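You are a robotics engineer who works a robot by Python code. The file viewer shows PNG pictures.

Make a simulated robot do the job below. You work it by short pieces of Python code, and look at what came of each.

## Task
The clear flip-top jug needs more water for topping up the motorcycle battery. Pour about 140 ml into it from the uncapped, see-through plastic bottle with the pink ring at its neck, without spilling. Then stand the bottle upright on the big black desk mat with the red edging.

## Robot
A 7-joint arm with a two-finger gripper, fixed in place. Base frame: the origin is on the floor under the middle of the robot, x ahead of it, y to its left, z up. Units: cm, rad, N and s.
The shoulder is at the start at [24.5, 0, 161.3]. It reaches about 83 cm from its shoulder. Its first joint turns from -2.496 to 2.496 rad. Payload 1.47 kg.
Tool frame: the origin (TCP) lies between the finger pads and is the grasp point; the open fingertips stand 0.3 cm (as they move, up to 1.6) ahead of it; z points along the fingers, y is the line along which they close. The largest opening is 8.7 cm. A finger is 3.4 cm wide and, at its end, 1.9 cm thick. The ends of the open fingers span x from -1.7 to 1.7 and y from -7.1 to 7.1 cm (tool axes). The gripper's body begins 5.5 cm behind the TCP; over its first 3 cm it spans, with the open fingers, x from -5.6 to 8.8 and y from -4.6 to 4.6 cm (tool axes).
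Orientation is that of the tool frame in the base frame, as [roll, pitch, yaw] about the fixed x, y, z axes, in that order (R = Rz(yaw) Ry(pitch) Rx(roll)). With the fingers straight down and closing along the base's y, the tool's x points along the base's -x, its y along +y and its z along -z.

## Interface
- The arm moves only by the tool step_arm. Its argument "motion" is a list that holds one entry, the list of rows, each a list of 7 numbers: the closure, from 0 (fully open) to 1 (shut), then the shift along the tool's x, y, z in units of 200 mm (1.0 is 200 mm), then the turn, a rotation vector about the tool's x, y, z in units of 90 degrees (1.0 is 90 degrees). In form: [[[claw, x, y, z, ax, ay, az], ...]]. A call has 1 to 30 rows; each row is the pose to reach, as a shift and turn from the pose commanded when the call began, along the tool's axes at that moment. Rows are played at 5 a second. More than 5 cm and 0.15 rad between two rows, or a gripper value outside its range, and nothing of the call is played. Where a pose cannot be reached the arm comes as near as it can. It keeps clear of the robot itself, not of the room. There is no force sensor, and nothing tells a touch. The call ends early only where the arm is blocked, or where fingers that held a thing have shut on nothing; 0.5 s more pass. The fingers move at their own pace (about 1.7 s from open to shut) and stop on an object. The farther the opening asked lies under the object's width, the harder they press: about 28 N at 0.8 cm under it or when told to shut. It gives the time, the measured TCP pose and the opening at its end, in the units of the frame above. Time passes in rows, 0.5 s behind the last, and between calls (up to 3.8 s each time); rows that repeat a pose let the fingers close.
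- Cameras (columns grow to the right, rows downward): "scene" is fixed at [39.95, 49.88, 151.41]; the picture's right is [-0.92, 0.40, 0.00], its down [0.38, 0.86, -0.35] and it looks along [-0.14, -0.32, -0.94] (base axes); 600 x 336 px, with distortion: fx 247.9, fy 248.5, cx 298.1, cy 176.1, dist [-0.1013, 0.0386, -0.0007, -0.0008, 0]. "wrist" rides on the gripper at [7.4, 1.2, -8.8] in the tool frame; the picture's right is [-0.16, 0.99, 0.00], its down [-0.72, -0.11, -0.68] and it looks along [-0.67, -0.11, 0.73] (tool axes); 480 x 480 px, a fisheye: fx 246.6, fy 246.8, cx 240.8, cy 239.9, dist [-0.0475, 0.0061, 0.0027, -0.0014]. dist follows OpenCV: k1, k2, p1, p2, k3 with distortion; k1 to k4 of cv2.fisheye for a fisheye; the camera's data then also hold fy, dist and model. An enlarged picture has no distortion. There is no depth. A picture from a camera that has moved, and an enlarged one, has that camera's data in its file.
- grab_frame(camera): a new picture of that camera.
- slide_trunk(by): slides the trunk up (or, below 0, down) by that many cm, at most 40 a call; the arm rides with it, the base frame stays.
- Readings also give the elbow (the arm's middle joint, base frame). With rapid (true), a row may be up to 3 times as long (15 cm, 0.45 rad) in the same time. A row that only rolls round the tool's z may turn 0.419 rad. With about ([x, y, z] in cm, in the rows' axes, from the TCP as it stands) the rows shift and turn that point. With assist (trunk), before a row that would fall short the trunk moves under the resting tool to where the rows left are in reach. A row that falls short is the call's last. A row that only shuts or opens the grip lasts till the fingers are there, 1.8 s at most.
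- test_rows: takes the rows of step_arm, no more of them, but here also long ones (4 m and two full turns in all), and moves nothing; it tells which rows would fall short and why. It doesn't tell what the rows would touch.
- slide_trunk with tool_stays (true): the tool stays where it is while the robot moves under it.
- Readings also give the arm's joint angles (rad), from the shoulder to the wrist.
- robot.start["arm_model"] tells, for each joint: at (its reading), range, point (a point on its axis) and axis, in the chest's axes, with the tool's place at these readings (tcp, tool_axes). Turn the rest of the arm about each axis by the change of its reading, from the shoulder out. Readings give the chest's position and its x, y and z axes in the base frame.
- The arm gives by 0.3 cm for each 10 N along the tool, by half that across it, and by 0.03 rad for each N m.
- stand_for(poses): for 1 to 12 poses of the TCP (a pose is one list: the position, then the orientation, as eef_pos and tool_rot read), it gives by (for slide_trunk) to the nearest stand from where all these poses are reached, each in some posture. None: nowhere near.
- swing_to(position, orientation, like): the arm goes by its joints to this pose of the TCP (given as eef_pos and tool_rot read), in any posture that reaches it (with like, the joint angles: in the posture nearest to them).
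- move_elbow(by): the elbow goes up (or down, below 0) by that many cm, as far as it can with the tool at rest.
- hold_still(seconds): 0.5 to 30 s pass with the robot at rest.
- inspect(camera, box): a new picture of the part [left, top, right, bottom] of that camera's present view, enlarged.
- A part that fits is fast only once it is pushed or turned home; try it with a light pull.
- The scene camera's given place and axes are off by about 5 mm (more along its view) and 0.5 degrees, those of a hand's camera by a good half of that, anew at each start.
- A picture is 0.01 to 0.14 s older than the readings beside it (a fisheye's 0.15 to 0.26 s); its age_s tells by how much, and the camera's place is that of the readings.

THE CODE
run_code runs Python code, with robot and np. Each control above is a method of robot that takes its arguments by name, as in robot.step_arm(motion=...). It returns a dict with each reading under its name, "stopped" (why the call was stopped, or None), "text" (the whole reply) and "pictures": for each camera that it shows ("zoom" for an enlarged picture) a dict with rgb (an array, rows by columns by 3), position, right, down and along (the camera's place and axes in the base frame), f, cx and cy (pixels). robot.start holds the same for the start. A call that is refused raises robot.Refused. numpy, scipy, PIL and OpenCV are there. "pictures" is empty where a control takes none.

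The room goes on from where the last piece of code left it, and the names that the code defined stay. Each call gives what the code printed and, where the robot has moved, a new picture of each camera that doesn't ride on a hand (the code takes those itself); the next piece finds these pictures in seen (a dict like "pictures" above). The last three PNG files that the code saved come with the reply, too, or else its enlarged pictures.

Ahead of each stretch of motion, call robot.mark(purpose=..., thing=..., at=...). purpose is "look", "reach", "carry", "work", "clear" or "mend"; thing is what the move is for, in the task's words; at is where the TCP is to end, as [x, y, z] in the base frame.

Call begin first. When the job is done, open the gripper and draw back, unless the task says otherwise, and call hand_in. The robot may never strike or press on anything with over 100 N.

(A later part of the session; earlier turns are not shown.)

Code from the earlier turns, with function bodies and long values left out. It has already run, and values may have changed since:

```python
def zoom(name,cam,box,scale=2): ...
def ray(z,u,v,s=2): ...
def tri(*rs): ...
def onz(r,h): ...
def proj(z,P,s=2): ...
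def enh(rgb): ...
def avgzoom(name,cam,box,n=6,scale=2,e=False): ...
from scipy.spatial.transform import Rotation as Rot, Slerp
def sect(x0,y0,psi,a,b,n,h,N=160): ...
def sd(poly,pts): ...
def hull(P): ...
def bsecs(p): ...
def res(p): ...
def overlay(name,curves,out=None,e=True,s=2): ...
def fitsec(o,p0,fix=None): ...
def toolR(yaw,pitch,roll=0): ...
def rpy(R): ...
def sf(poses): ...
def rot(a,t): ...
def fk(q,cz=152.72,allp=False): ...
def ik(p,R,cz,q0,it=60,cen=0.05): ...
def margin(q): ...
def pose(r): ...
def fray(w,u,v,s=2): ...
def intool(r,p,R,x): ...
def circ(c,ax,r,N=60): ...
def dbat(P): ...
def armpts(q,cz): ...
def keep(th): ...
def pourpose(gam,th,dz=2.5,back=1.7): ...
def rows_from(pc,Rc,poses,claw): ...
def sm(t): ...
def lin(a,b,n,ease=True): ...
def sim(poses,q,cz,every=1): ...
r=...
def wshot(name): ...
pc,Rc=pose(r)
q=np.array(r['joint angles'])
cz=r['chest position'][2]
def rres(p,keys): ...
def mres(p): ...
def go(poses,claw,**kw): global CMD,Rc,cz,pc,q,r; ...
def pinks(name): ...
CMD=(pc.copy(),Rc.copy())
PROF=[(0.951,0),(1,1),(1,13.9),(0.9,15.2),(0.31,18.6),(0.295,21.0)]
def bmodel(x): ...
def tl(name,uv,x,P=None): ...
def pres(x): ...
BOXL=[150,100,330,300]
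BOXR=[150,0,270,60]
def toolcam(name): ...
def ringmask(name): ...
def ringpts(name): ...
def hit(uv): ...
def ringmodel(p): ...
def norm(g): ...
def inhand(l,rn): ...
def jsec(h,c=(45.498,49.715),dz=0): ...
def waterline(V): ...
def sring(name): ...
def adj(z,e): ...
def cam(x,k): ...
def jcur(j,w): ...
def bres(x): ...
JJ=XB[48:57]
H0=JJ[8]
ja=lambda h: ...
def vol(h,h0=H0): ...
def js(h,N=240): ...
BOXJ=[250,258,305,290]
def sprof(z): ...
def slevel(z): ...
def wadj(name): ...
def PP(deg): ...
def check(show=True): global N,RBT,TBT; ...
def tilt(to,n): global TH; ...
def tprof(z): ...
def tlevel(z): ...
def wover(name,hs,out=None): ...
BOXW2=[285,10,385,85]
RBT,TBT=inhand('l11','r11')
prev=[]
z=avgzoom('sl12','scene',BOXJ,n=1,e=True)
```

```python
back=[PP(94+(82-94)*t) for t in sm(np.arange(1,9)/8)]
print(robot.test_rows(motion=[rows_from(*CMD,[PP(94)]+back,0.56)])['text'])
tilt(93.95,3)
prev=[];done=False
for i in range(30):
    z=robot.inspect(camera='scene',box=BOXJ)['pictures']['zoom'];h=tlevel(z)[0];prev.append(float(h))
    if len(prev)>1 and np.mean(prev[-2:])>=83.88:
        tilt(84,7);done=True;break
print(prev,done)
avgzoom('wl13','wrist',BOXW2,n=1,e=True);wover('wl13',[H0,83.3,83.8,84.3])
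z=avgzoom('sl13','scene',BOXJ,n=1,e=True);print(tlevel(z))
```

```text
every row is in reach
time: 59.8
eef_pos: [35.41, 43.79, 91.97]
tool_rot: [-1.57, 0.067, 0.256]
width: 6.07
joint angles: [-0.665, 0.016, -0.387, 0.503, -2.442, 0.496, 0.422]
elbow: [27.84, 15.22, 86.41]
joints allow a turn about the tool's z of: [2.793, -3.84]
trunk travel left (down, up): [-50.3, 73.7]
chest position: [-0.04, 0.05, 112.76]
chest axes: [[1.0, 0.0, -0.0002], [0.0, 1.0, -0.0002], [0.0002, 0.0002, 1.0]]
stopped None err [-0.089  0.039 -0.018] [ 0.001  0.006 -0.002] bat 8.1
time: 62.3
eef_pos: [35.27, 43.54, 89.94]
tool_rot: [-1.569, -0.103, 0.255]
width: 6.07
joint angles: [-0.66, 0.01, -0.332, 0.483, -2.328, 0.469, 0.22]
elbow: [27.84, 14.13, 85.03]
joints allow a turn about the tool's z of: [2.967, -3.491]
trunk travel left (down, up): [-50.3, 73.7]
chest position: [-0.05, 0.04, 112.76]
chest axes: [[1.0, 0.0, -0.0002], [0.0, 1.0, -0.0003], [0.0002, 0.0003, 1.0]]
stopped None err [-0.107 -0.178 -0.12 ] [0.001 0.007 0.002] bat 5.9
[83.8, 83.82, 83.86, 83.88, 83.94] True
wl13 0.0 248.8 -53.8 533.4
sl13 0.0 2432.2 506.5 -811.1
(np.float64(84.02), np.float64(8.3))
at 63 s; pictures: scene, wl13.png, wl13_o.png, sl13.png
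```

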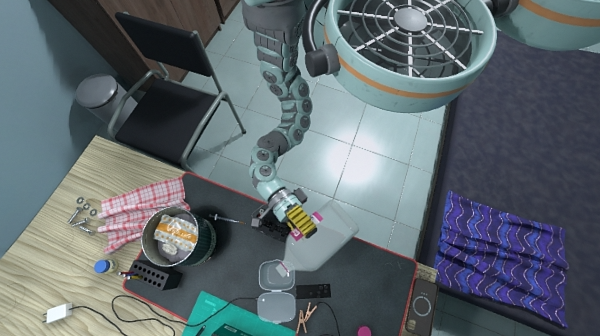

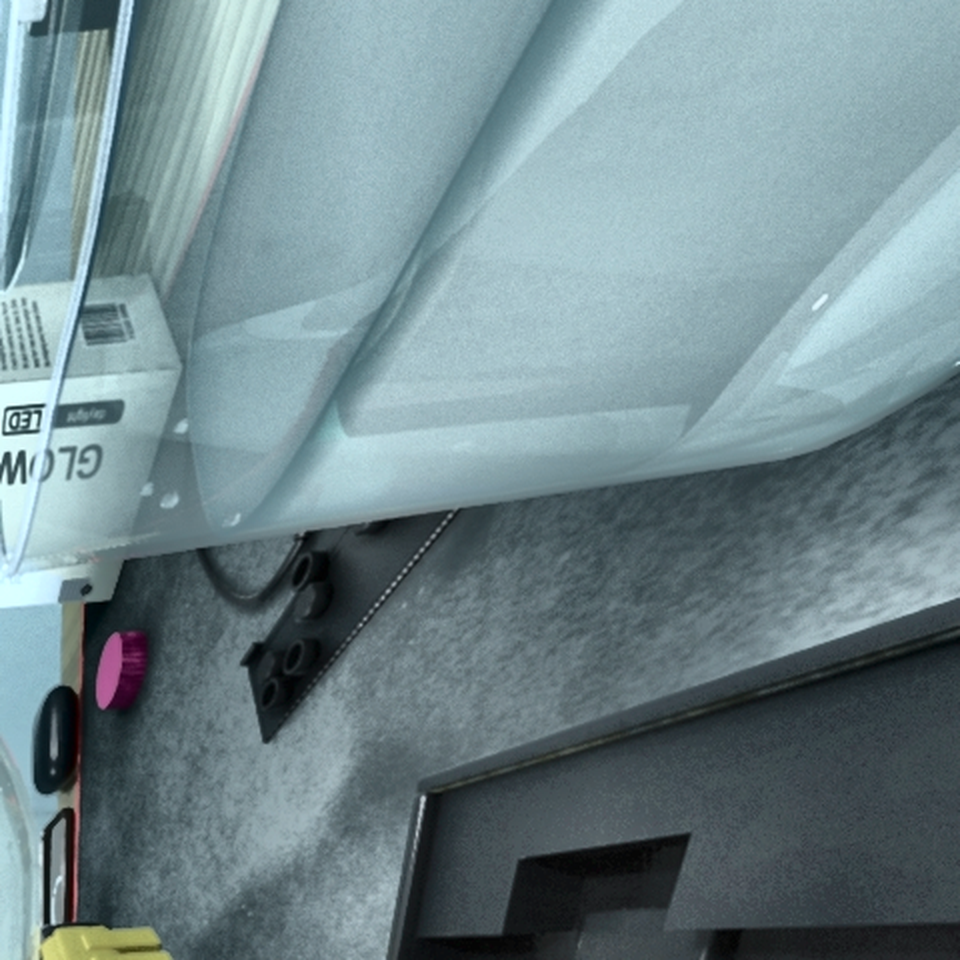

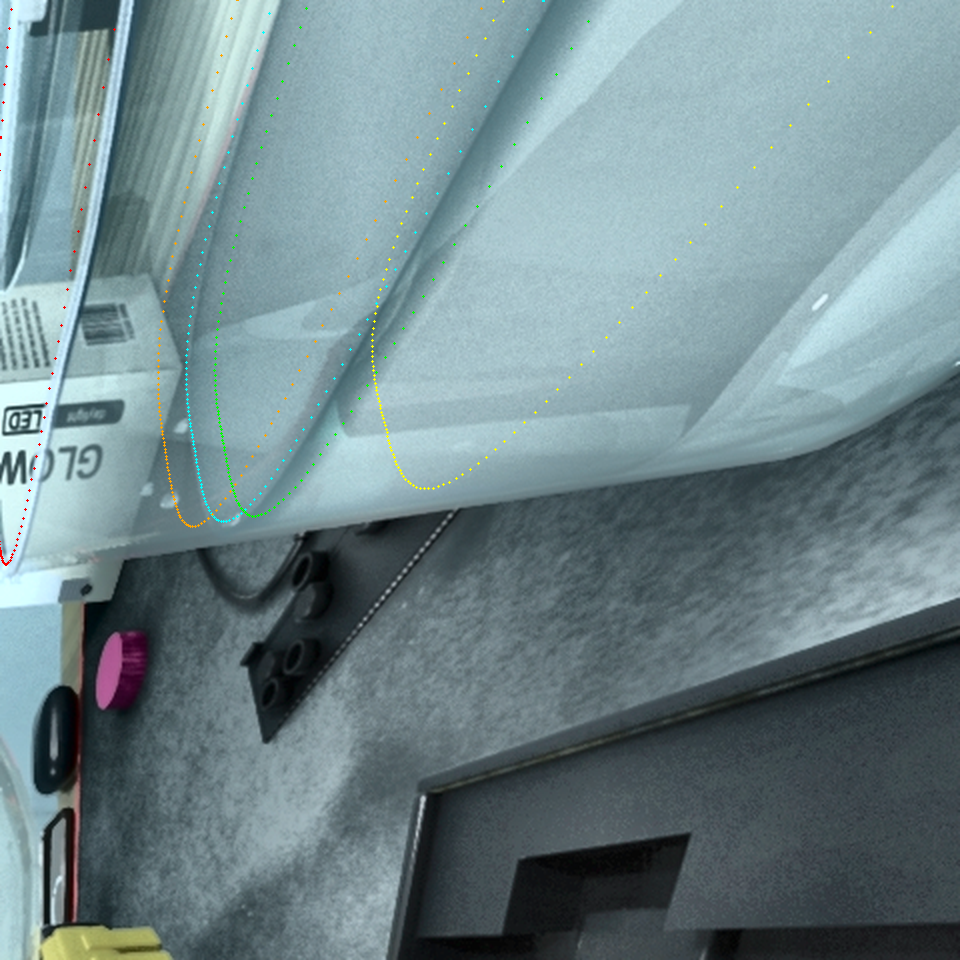

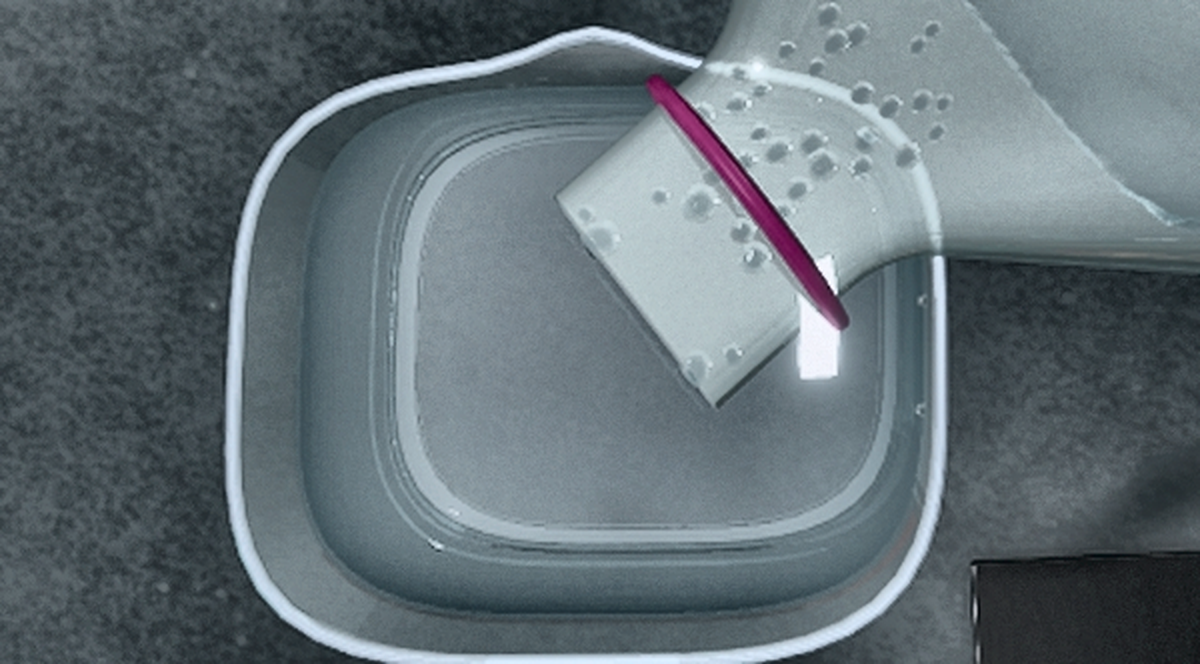

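```python
bc=np.array([42.5,36.9])
def placepose(c,yaw,RBT,TBT,dz=0):
    Rw=Rot.from_euler('z',yaw).as_matrix();R=Rw@RBT.T
    return np.r_[c,75.7+dz]-R@TBT,R
PC=np.array([22.0,60.5]);PY=np.radians(112)
PLu=placepose(PC,PY,RBT,TBT,1.6);PL=placepose(PC,PY,RBT,TBT,0)
n=22;poses=lin(CMD,PLu,n);ts=sm(np.arange(1,n+1)/n)
for P,t in zip(poses,ts):P[0][2]+=2.6*np.sin(np.pi*t)
RET=(PL[0]-5*PL[1][:,2]+[0,0,2],PL[1])
sim(poses+[PL,RET],q,cz,2)
BS=np.vstack([sect(0,0,0,5.33*s,3.09*s,4.78,h,40) for s,h in PROF])@RBT.T+TBT
print('bottle-battery',min(dbat(BS@R.T+p).min() for p,R in poses),'lowest',min((BS@R.T+p)[:,2].min() for p,R in poses),
      'rim',min(np.linalg.norm((BS@R.T+p)[:,None]-jcur(JJ,'rim')[None],axis=2).min() for p,R in poses))
t=robot.test_rows(motion=[rows_from(*CMD,poses+[PL,RET],0.56)])['text'];print(t)
if t.startswith('every'):
    robot.mark(purpose="carry",thing="bottle onto the big black desk mat with the red edging",at=list(map(float,PL[0])))
    go(poses,0.56)
    avgzoom('r14','wrist',BOXR,n=1);avgzoom('l14','wrist',BOXL,n=1);RBT,TBT=inhand('l14','r14')
    print('axis',(Rc@RBT)[:,2],'base',pc+Rc@TBT)
    wshot('w8');avgzoom('s17','scene',[240,200,440,312],n=1)
```

```text
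0 [35.303 43.804 90.089] [-0.668  0.015 -0.32   0.484 -2.313  0.467  0.224] 0.0 m 0.55 bat 6.2
2 [34.755 44.446 90.304] [-0.707  0.022 -0.3    0.48  -2.29   0.45   0.179] 0.0 m 0.57 bat 6.4
4 [33.765 45.605 90.667] [-0.764  0.033 -0.281  0.472 -2.272  0.425  0.079] 0.0 m 0.59 bat 6.6
6 [32.442 47.153 91.041] [-0.829  0.049 -0.262  0.459 -2.257  0.396 -0.065] 0.0 m 0.61 bat 7.0
8 [30.899 48.96  91.217] [-0.895  0.068 -0.243  0.438 -2.234  0.364 -0.25 ] 0.0 m 0.63 bat 7.1
10 [29.245 50.896 90.999] [-0.955  0.09  -0.223  0.41  -2.195  0.33  -0.473] 0.0 m 0.67 bat 6.9
12 [27.592 52.832 90.321] [-1.005  0.114 -0.206  0.374 -2.132  0.298 -0.73 ] 0.0 m 0.73 bat 6.4
14 [26.048 54.638 89.309] [-1.045  0.139 -0.192  0.332 -2.045  0.268 -1.007] 0.0 m 0.82 bat 5.8
16 [24.726 56.186 88.219] [-1.073  0.163 -0.184  0.29  -1.941  0.245 -1.281] 0.0 m 0.89 bat 5.5
18 [23.736 57.345 87.319] [-1.092  0.184 -0.179  0.254 -1.839  0.229 -1.513] 0.0 m 0.9 bat 5.5
20 [23.188 57.987 86.807] [-1.104  0.197 -0.174  0.232 -1.769  0.221 -1.653] 0.0 m 0.91 bat 5.7
22 [23.114 58.074 85.138] [-1.095  0.205 -0.171  0.201 -1.635  0.219 -1.821] 0.0 m 0.91 bat 5.3
23 [25.063 53.473 86.947] [-1.062  0.125 -0.168  0.326 -1.948  0.275 -1.446] 0.0 m 0.91 bat 4.8
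bottle-battery 4.075231544969137 lowest 77.3 rim 1.7518311391864514
every row is in reach
time: 67.7
eef_pos: [23.19, 58.06, 86.57]
tool_rot: [0.216, -1.532, -1.39]
width: 6.06
joint angles: [-1.121, 0.199, -0.166, 0.229, -1.744, 0.216, -1.676]
elbow: [28.44, 22.68, 86.33]
joints allow a turn about the tool's z of: [5.934, -1.222]
trunk travel left (down, up): [-50.3, 73.7]
chest position: [-0.04, 0.03, 112.76]
chest axes: [[1.0, 0.0, -0.0002], [0.0, 1.0, -0.0005], [0.0002, 0.0005, 1.0]]
stopped None err [ 0.076 -0.014 -0.168] [-0.004 -0.    -0.001] bat 5.7
r14 0.0 548.0 371.6 986.3
l14 0.0 501.9 242.1 347.4
l14 shift [-0.014  0.115 -0.155] rot deg [-0.05  -2.75   0.195] res 0.73
axis [-0.003  0.001  1.   ] base [22.072 60.467 77.13 ]
s17 0.0 688.6 174.7 -66.6
at 68 s; pictures: scene, l14.png, w8.png, s17.png
```

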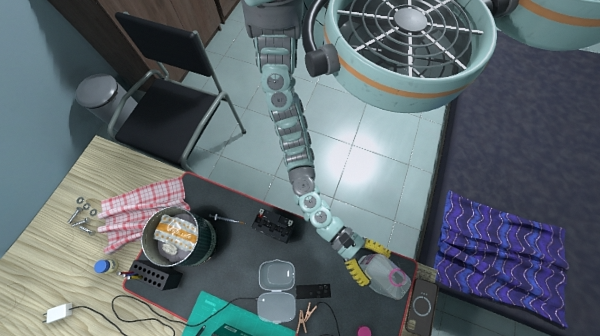

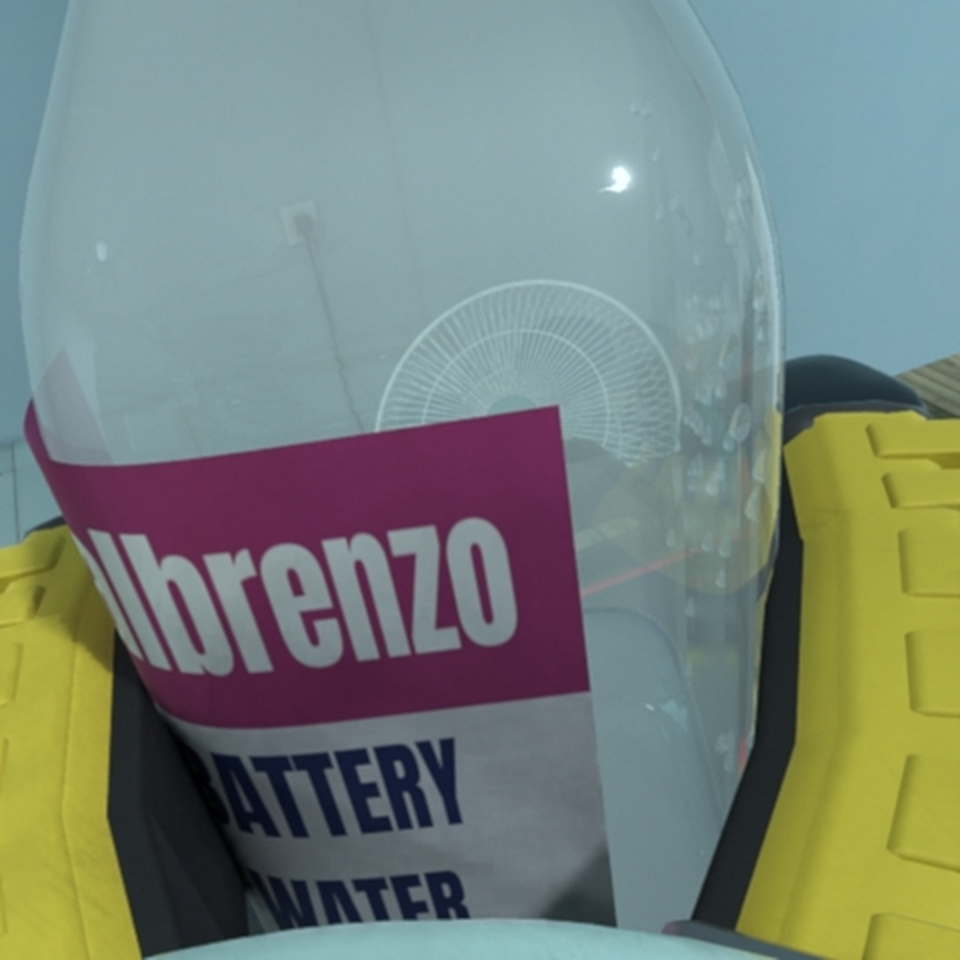

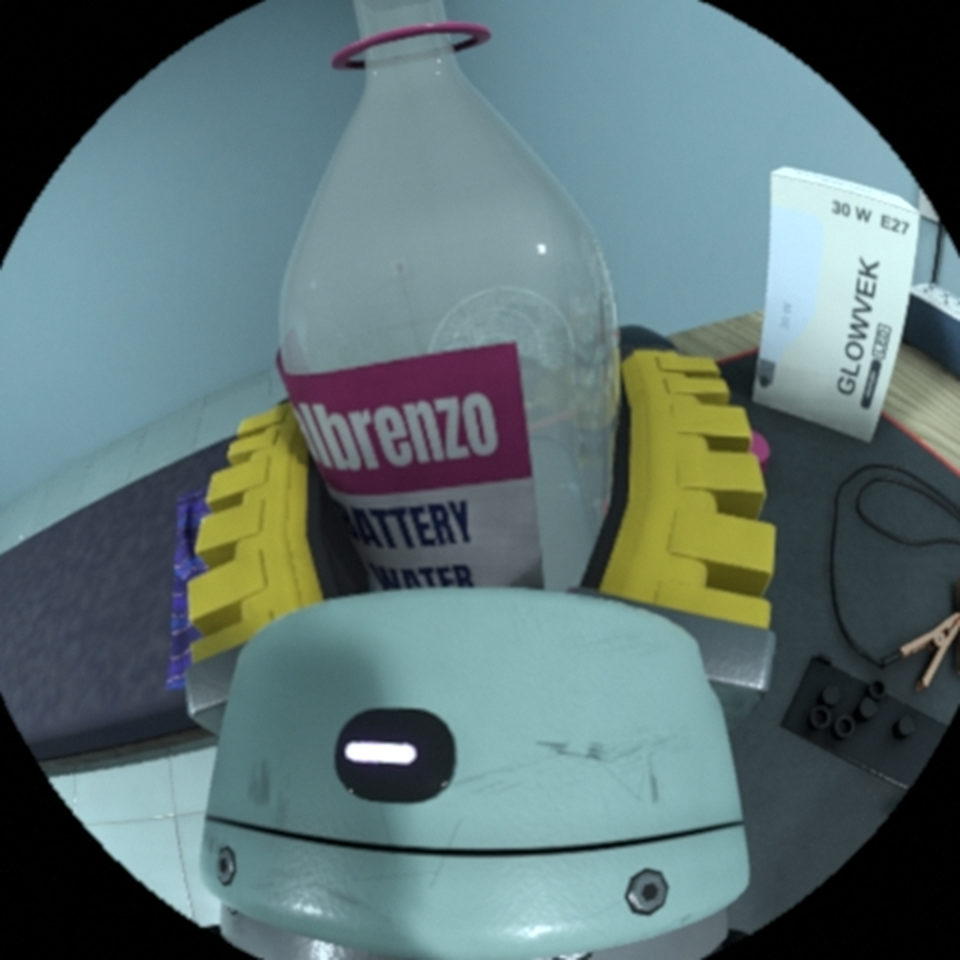

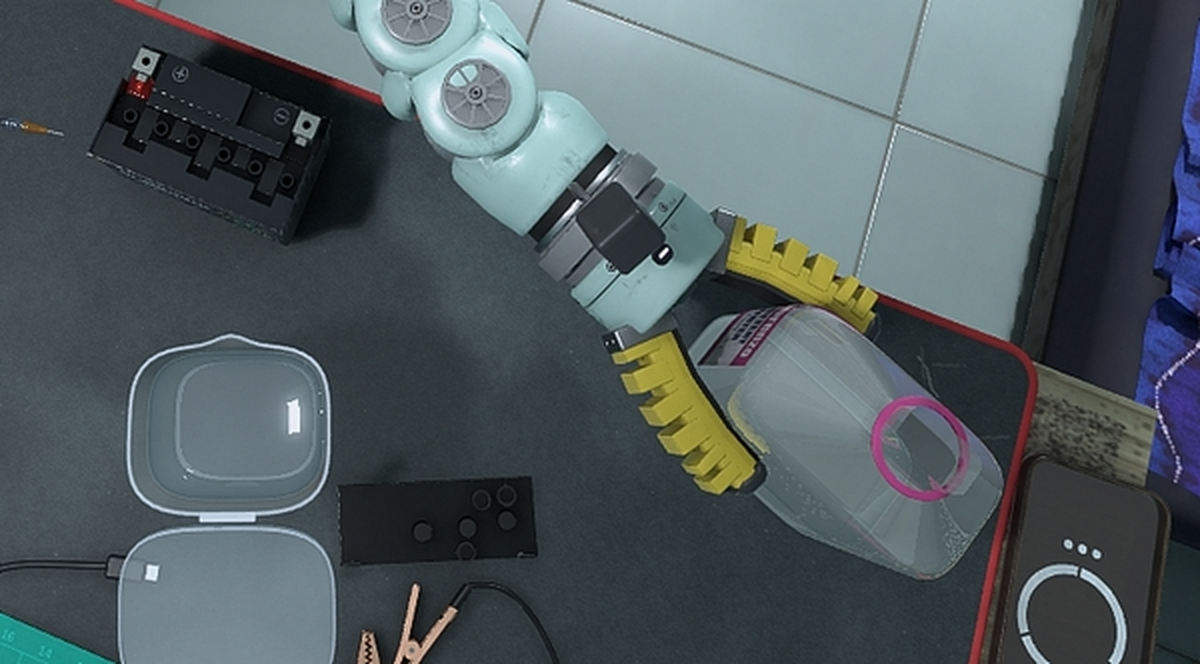

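```python
PD=(CMD[0]-[0,0,1.55],CMD[1])
robot.mark(purpose="carry",thing="bottle onto the big black desk mat with the red edging",at=list(map(float,PD[0])))
go(lin(CMD,PD,5),0.56)
avgzoom('r15','wrist',BOXR,n=1);avgzoom('l15','wrist',BOXL,n=1);RBT,TBT=inhand('l15','r15')
base=pc+Rc@TBT;print('axis',(Rc@RBT)[:,2],'base',base)
u=np.array([np.cos(PY),np.sin(PY),0])
RET=(PD[0]-9*u+[0,0,7],toolR(PY,0.1))
n=10;poses=lin(PD,RET,n)
for i,P in enumerate(poses):P[0][2]=PD[0][2]+7*sm((i+1)/n)**1.3
sim(poses,q,cz,1)
t=robot.test_rows(motion=[rows_from(*CMD,poses,0)])['text'];print(t)
if base[2]<75.95:
    robot.mark(purpose="clear",thing="see-through plastic bottle with the pink ring",at=list(map(float,RET[0])))
    go([CMD],0)
    if t.startswith('every') and r['width']>8.2: go(poses,0)
wshot('w9');avgzoom('s18','scene',[240,200,440,312],n=1)
z=avgzoom('sl18','scene',BOXJ,n=1,e=True);print(tlevel(z),slevel(z))
```

```text
time: 69.1
eef_pos: [23.22, 58.31, 85.23]
tool_rot: [0.066, -1.528, -1.238]
width: 6.06
joint angles: [-1.086, 0.209, -0.176, 0.195, -1.616, 0.218, -1.841]
elbow: [28.88, 23.24, 86.0]
joints allow a turn about the tool's z of: [5.934, -1.047]
trunk travel left (down, up): [-50.3, 73.7]
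chest position: [-0.02, 0.06, 112.77]
chest axes: [[1.0, 0.0, 0.0002], [0.0, 1.0, -0.0002], [-0.0002, 0.0002, 1.0]]
stopped None err [0.106 0.236 0.042] [-0.002  0.005  0.005] bat 5.2
r15 0.0 548.0 371.6 986.3
l15 0.0 501.9 242.1 347.4
l15 shift [-0.015  0.115 -0.16 ] rot deg [ 0.051 -2.743  0.195] res 0.79
axis [ 0.003 -0.001  1.   ] base [22.029 60.73  75.802]
0 [23.208 57.84  85.255] [-1.09   0.2   -0.174  0.211 -1.678  0.221 -1.779] 0.0 m 0.91 bat 5.3
1 [23.465 57.206 85.557] [-1.096  0.185 -0.17   0.237 -1.773  0.227 -1.668] 0.0 m 0.92 bat 5.2
2 [23.842 56.271 86.143] [-1.11   0.167 -0.161  0.274 -1.894  0.238 -1.515] 0.0 m 0.93 bat 5.4
3 [24.301 55.136 86.99 ] [-1.128  0.148 -0.147  0.316 -2.011  0.254 -1.348] 0.0 m 0.85 bat 5.8
4 [24.8   53.901 88.031] [-1.144  0.132 -0.131  0.357 -2.111  0.275 -1.19 ] 0.0 m 0.75 bat 6.5
5 [25.299 52.666 89.171] [-1.154  0.118 -0.115  0.395 -2.187  0.298 -1.052] 0.0 m 0.68 bat 7.7
6 [25.757 51.531 90.29 ] [-1.158  0.108 -0.1    0.428 -2.239  0.321 -0.938] 0.0 m 0.62 bat 8.8
7 [26.135 50.597 91.257] [-1.158  0.102 -0.086  0.453 -2.269  0.341 -0.851] 0.0 m 0.59 bat 9.8
8 [26.391 49.962 91.935] [-1.157  0.099 -0.074  0.469 -2.282  0.354 -0.793] 0.0 m 0.58 bat 10.5
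9 [26.485 49.729 92.188] [-1.159  0.098 -0.066  0.475 -2.281  0.357 -0.768] 0.0 m 0.58 bat 10.8
every row is in reach
time: 70.0
eef_pos: [23.23, 58.11, 85.15]
tool_rot: [0.241, -1.536, -1.413]
width: 8.77
joint angles: [-1.089, 0.209, -0.175, 0.197, -1.63, 0.218, -1.833]
elbow: [28.78, 22.94, 86.36]
joints allow a turn about the tool's z of: [5.934, -1.047]
trunk travel left (down, up): [-50.3, 73.7]
chest position: [-0.03, 0.07, 112.76]
chest axes: [[1.0, 0.0, 0.0], [0.0, 1.0, 0.0], [0.0, 0.0, 1.0]]
stopped None err [ 0.116  0.036 -0.038] [-0.002 -0.004 -0.001] bat 5.2
time: 72.3
eef_pos: [26.36, 49.64, 92.01]
tool_rot: [3.13, -1.47, 1.96]
width: 8.77
joint angles: [-1.145, 0.096, -0.093, 0.473, -2.313, 0.361, -0.798]
elbow: [29.42, 17.4, 86.11]
joints allow a turn about the tool's z of: [4.189, -2.443]
trunk travel left (down, up): [-50.3, 73.7]
chest position: [-0.03, 0.07, 112.81]
chest axes: [[1.0, 0.0, 0.0], [0.0, 1.0, 0.0], [0.0, 0.0, 1.0]]
stopped None err [-0.125 -0.089 -0.178] [-0.006 -0.001 -0.001] bat 10.6
s18 0.0 688.6 174.7 -66.6
sl18 0.0 2432.2 506.5 -811.1
(np.float64(83.6), np.float64(13.2)) (np.float64(83.73999999999896), np.float64(8.7148224441774))
at 72 s; pictures: scene, w9.png, s18.png, sl18.png
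```

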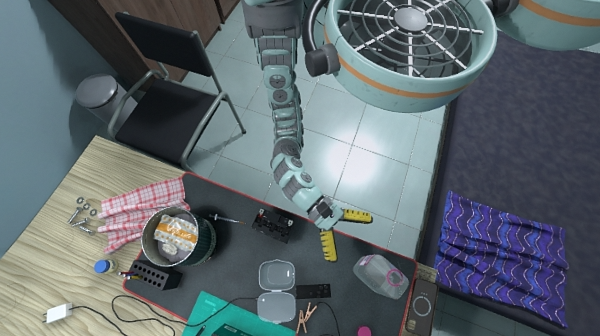

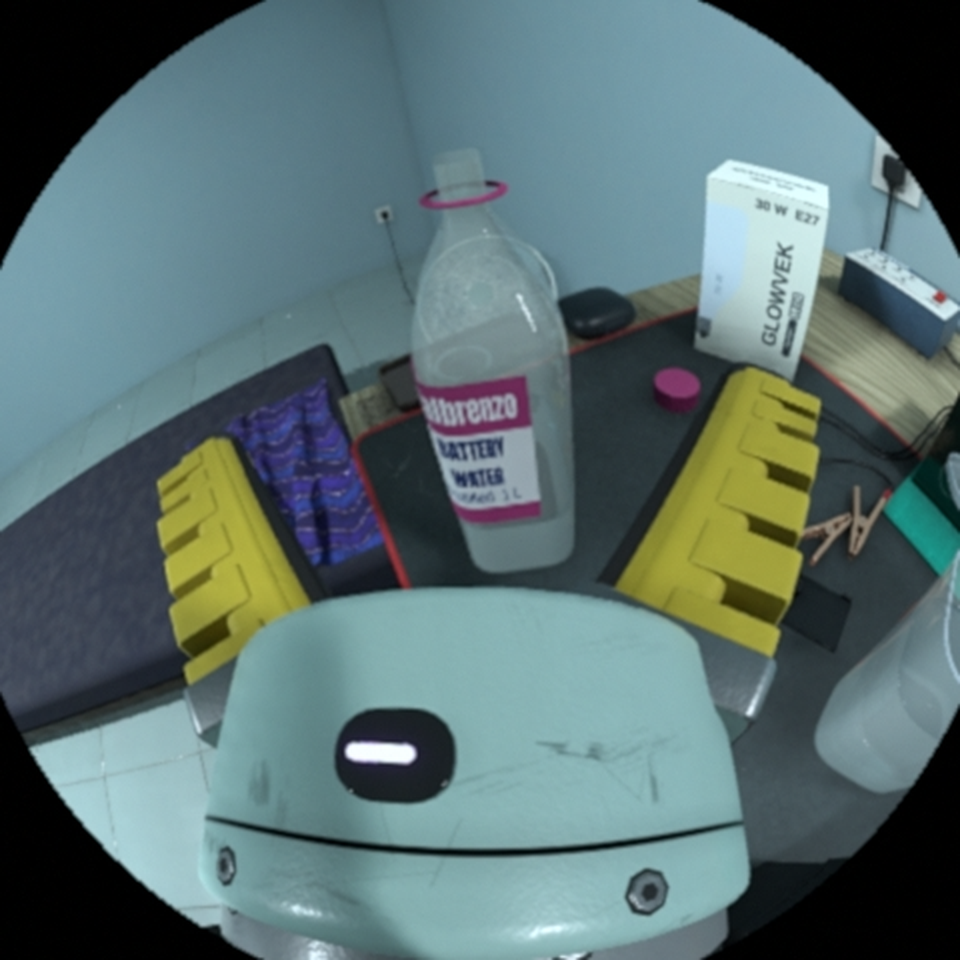

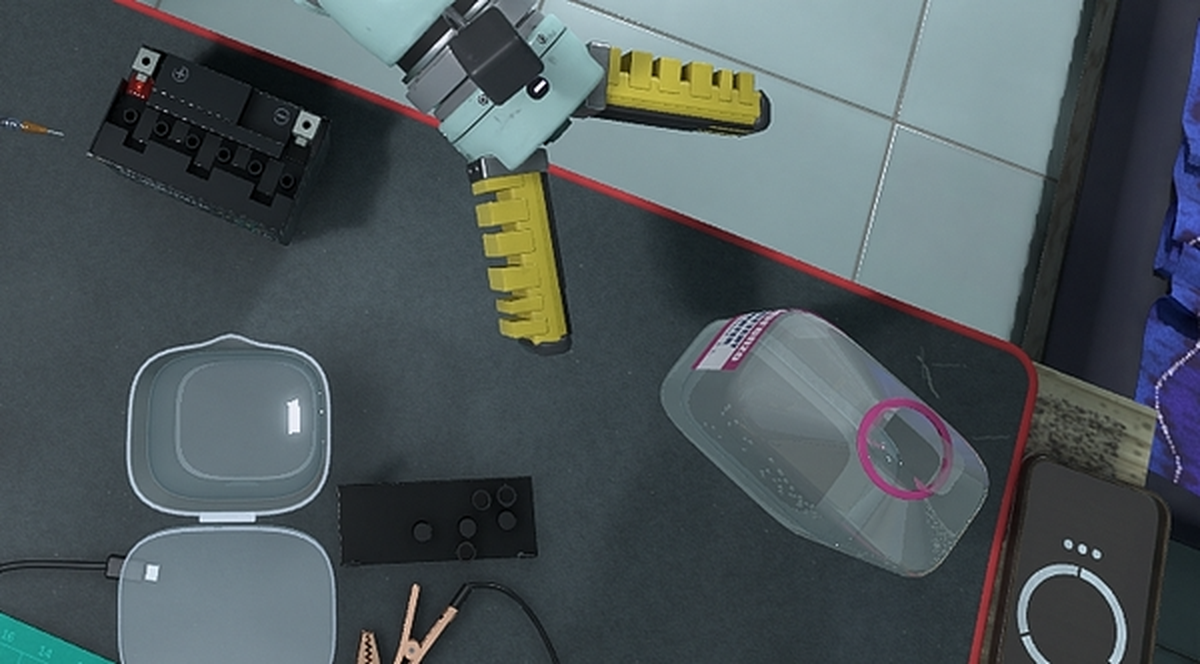

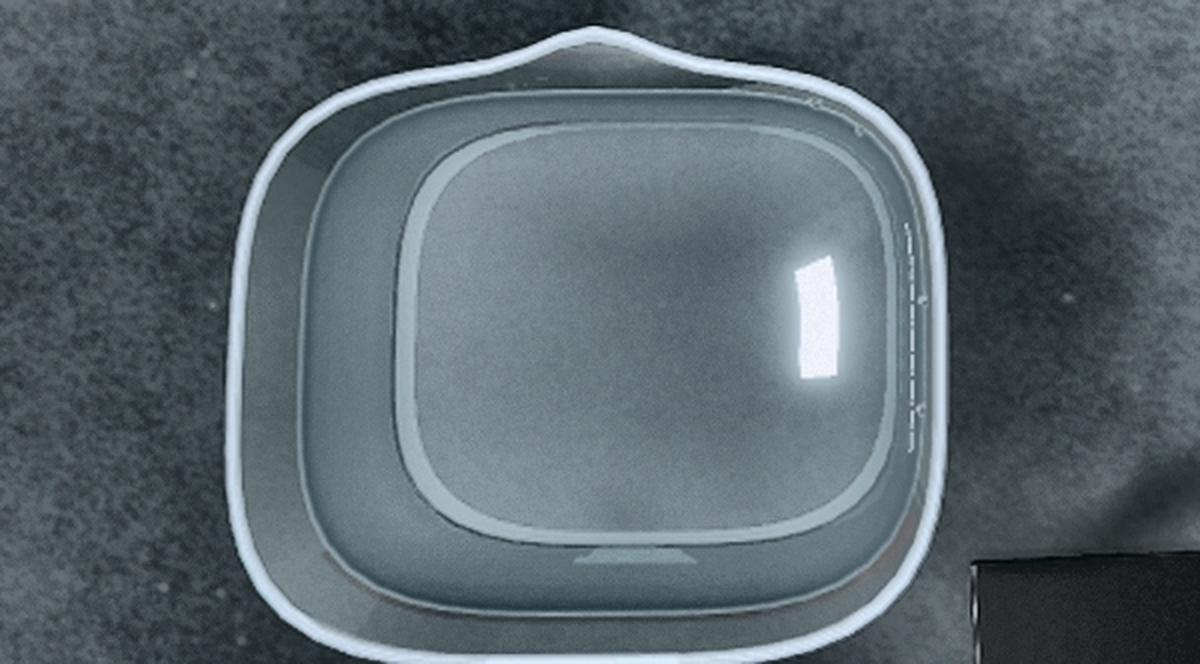

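Request:
hand_in()

```text
Handed in.
```

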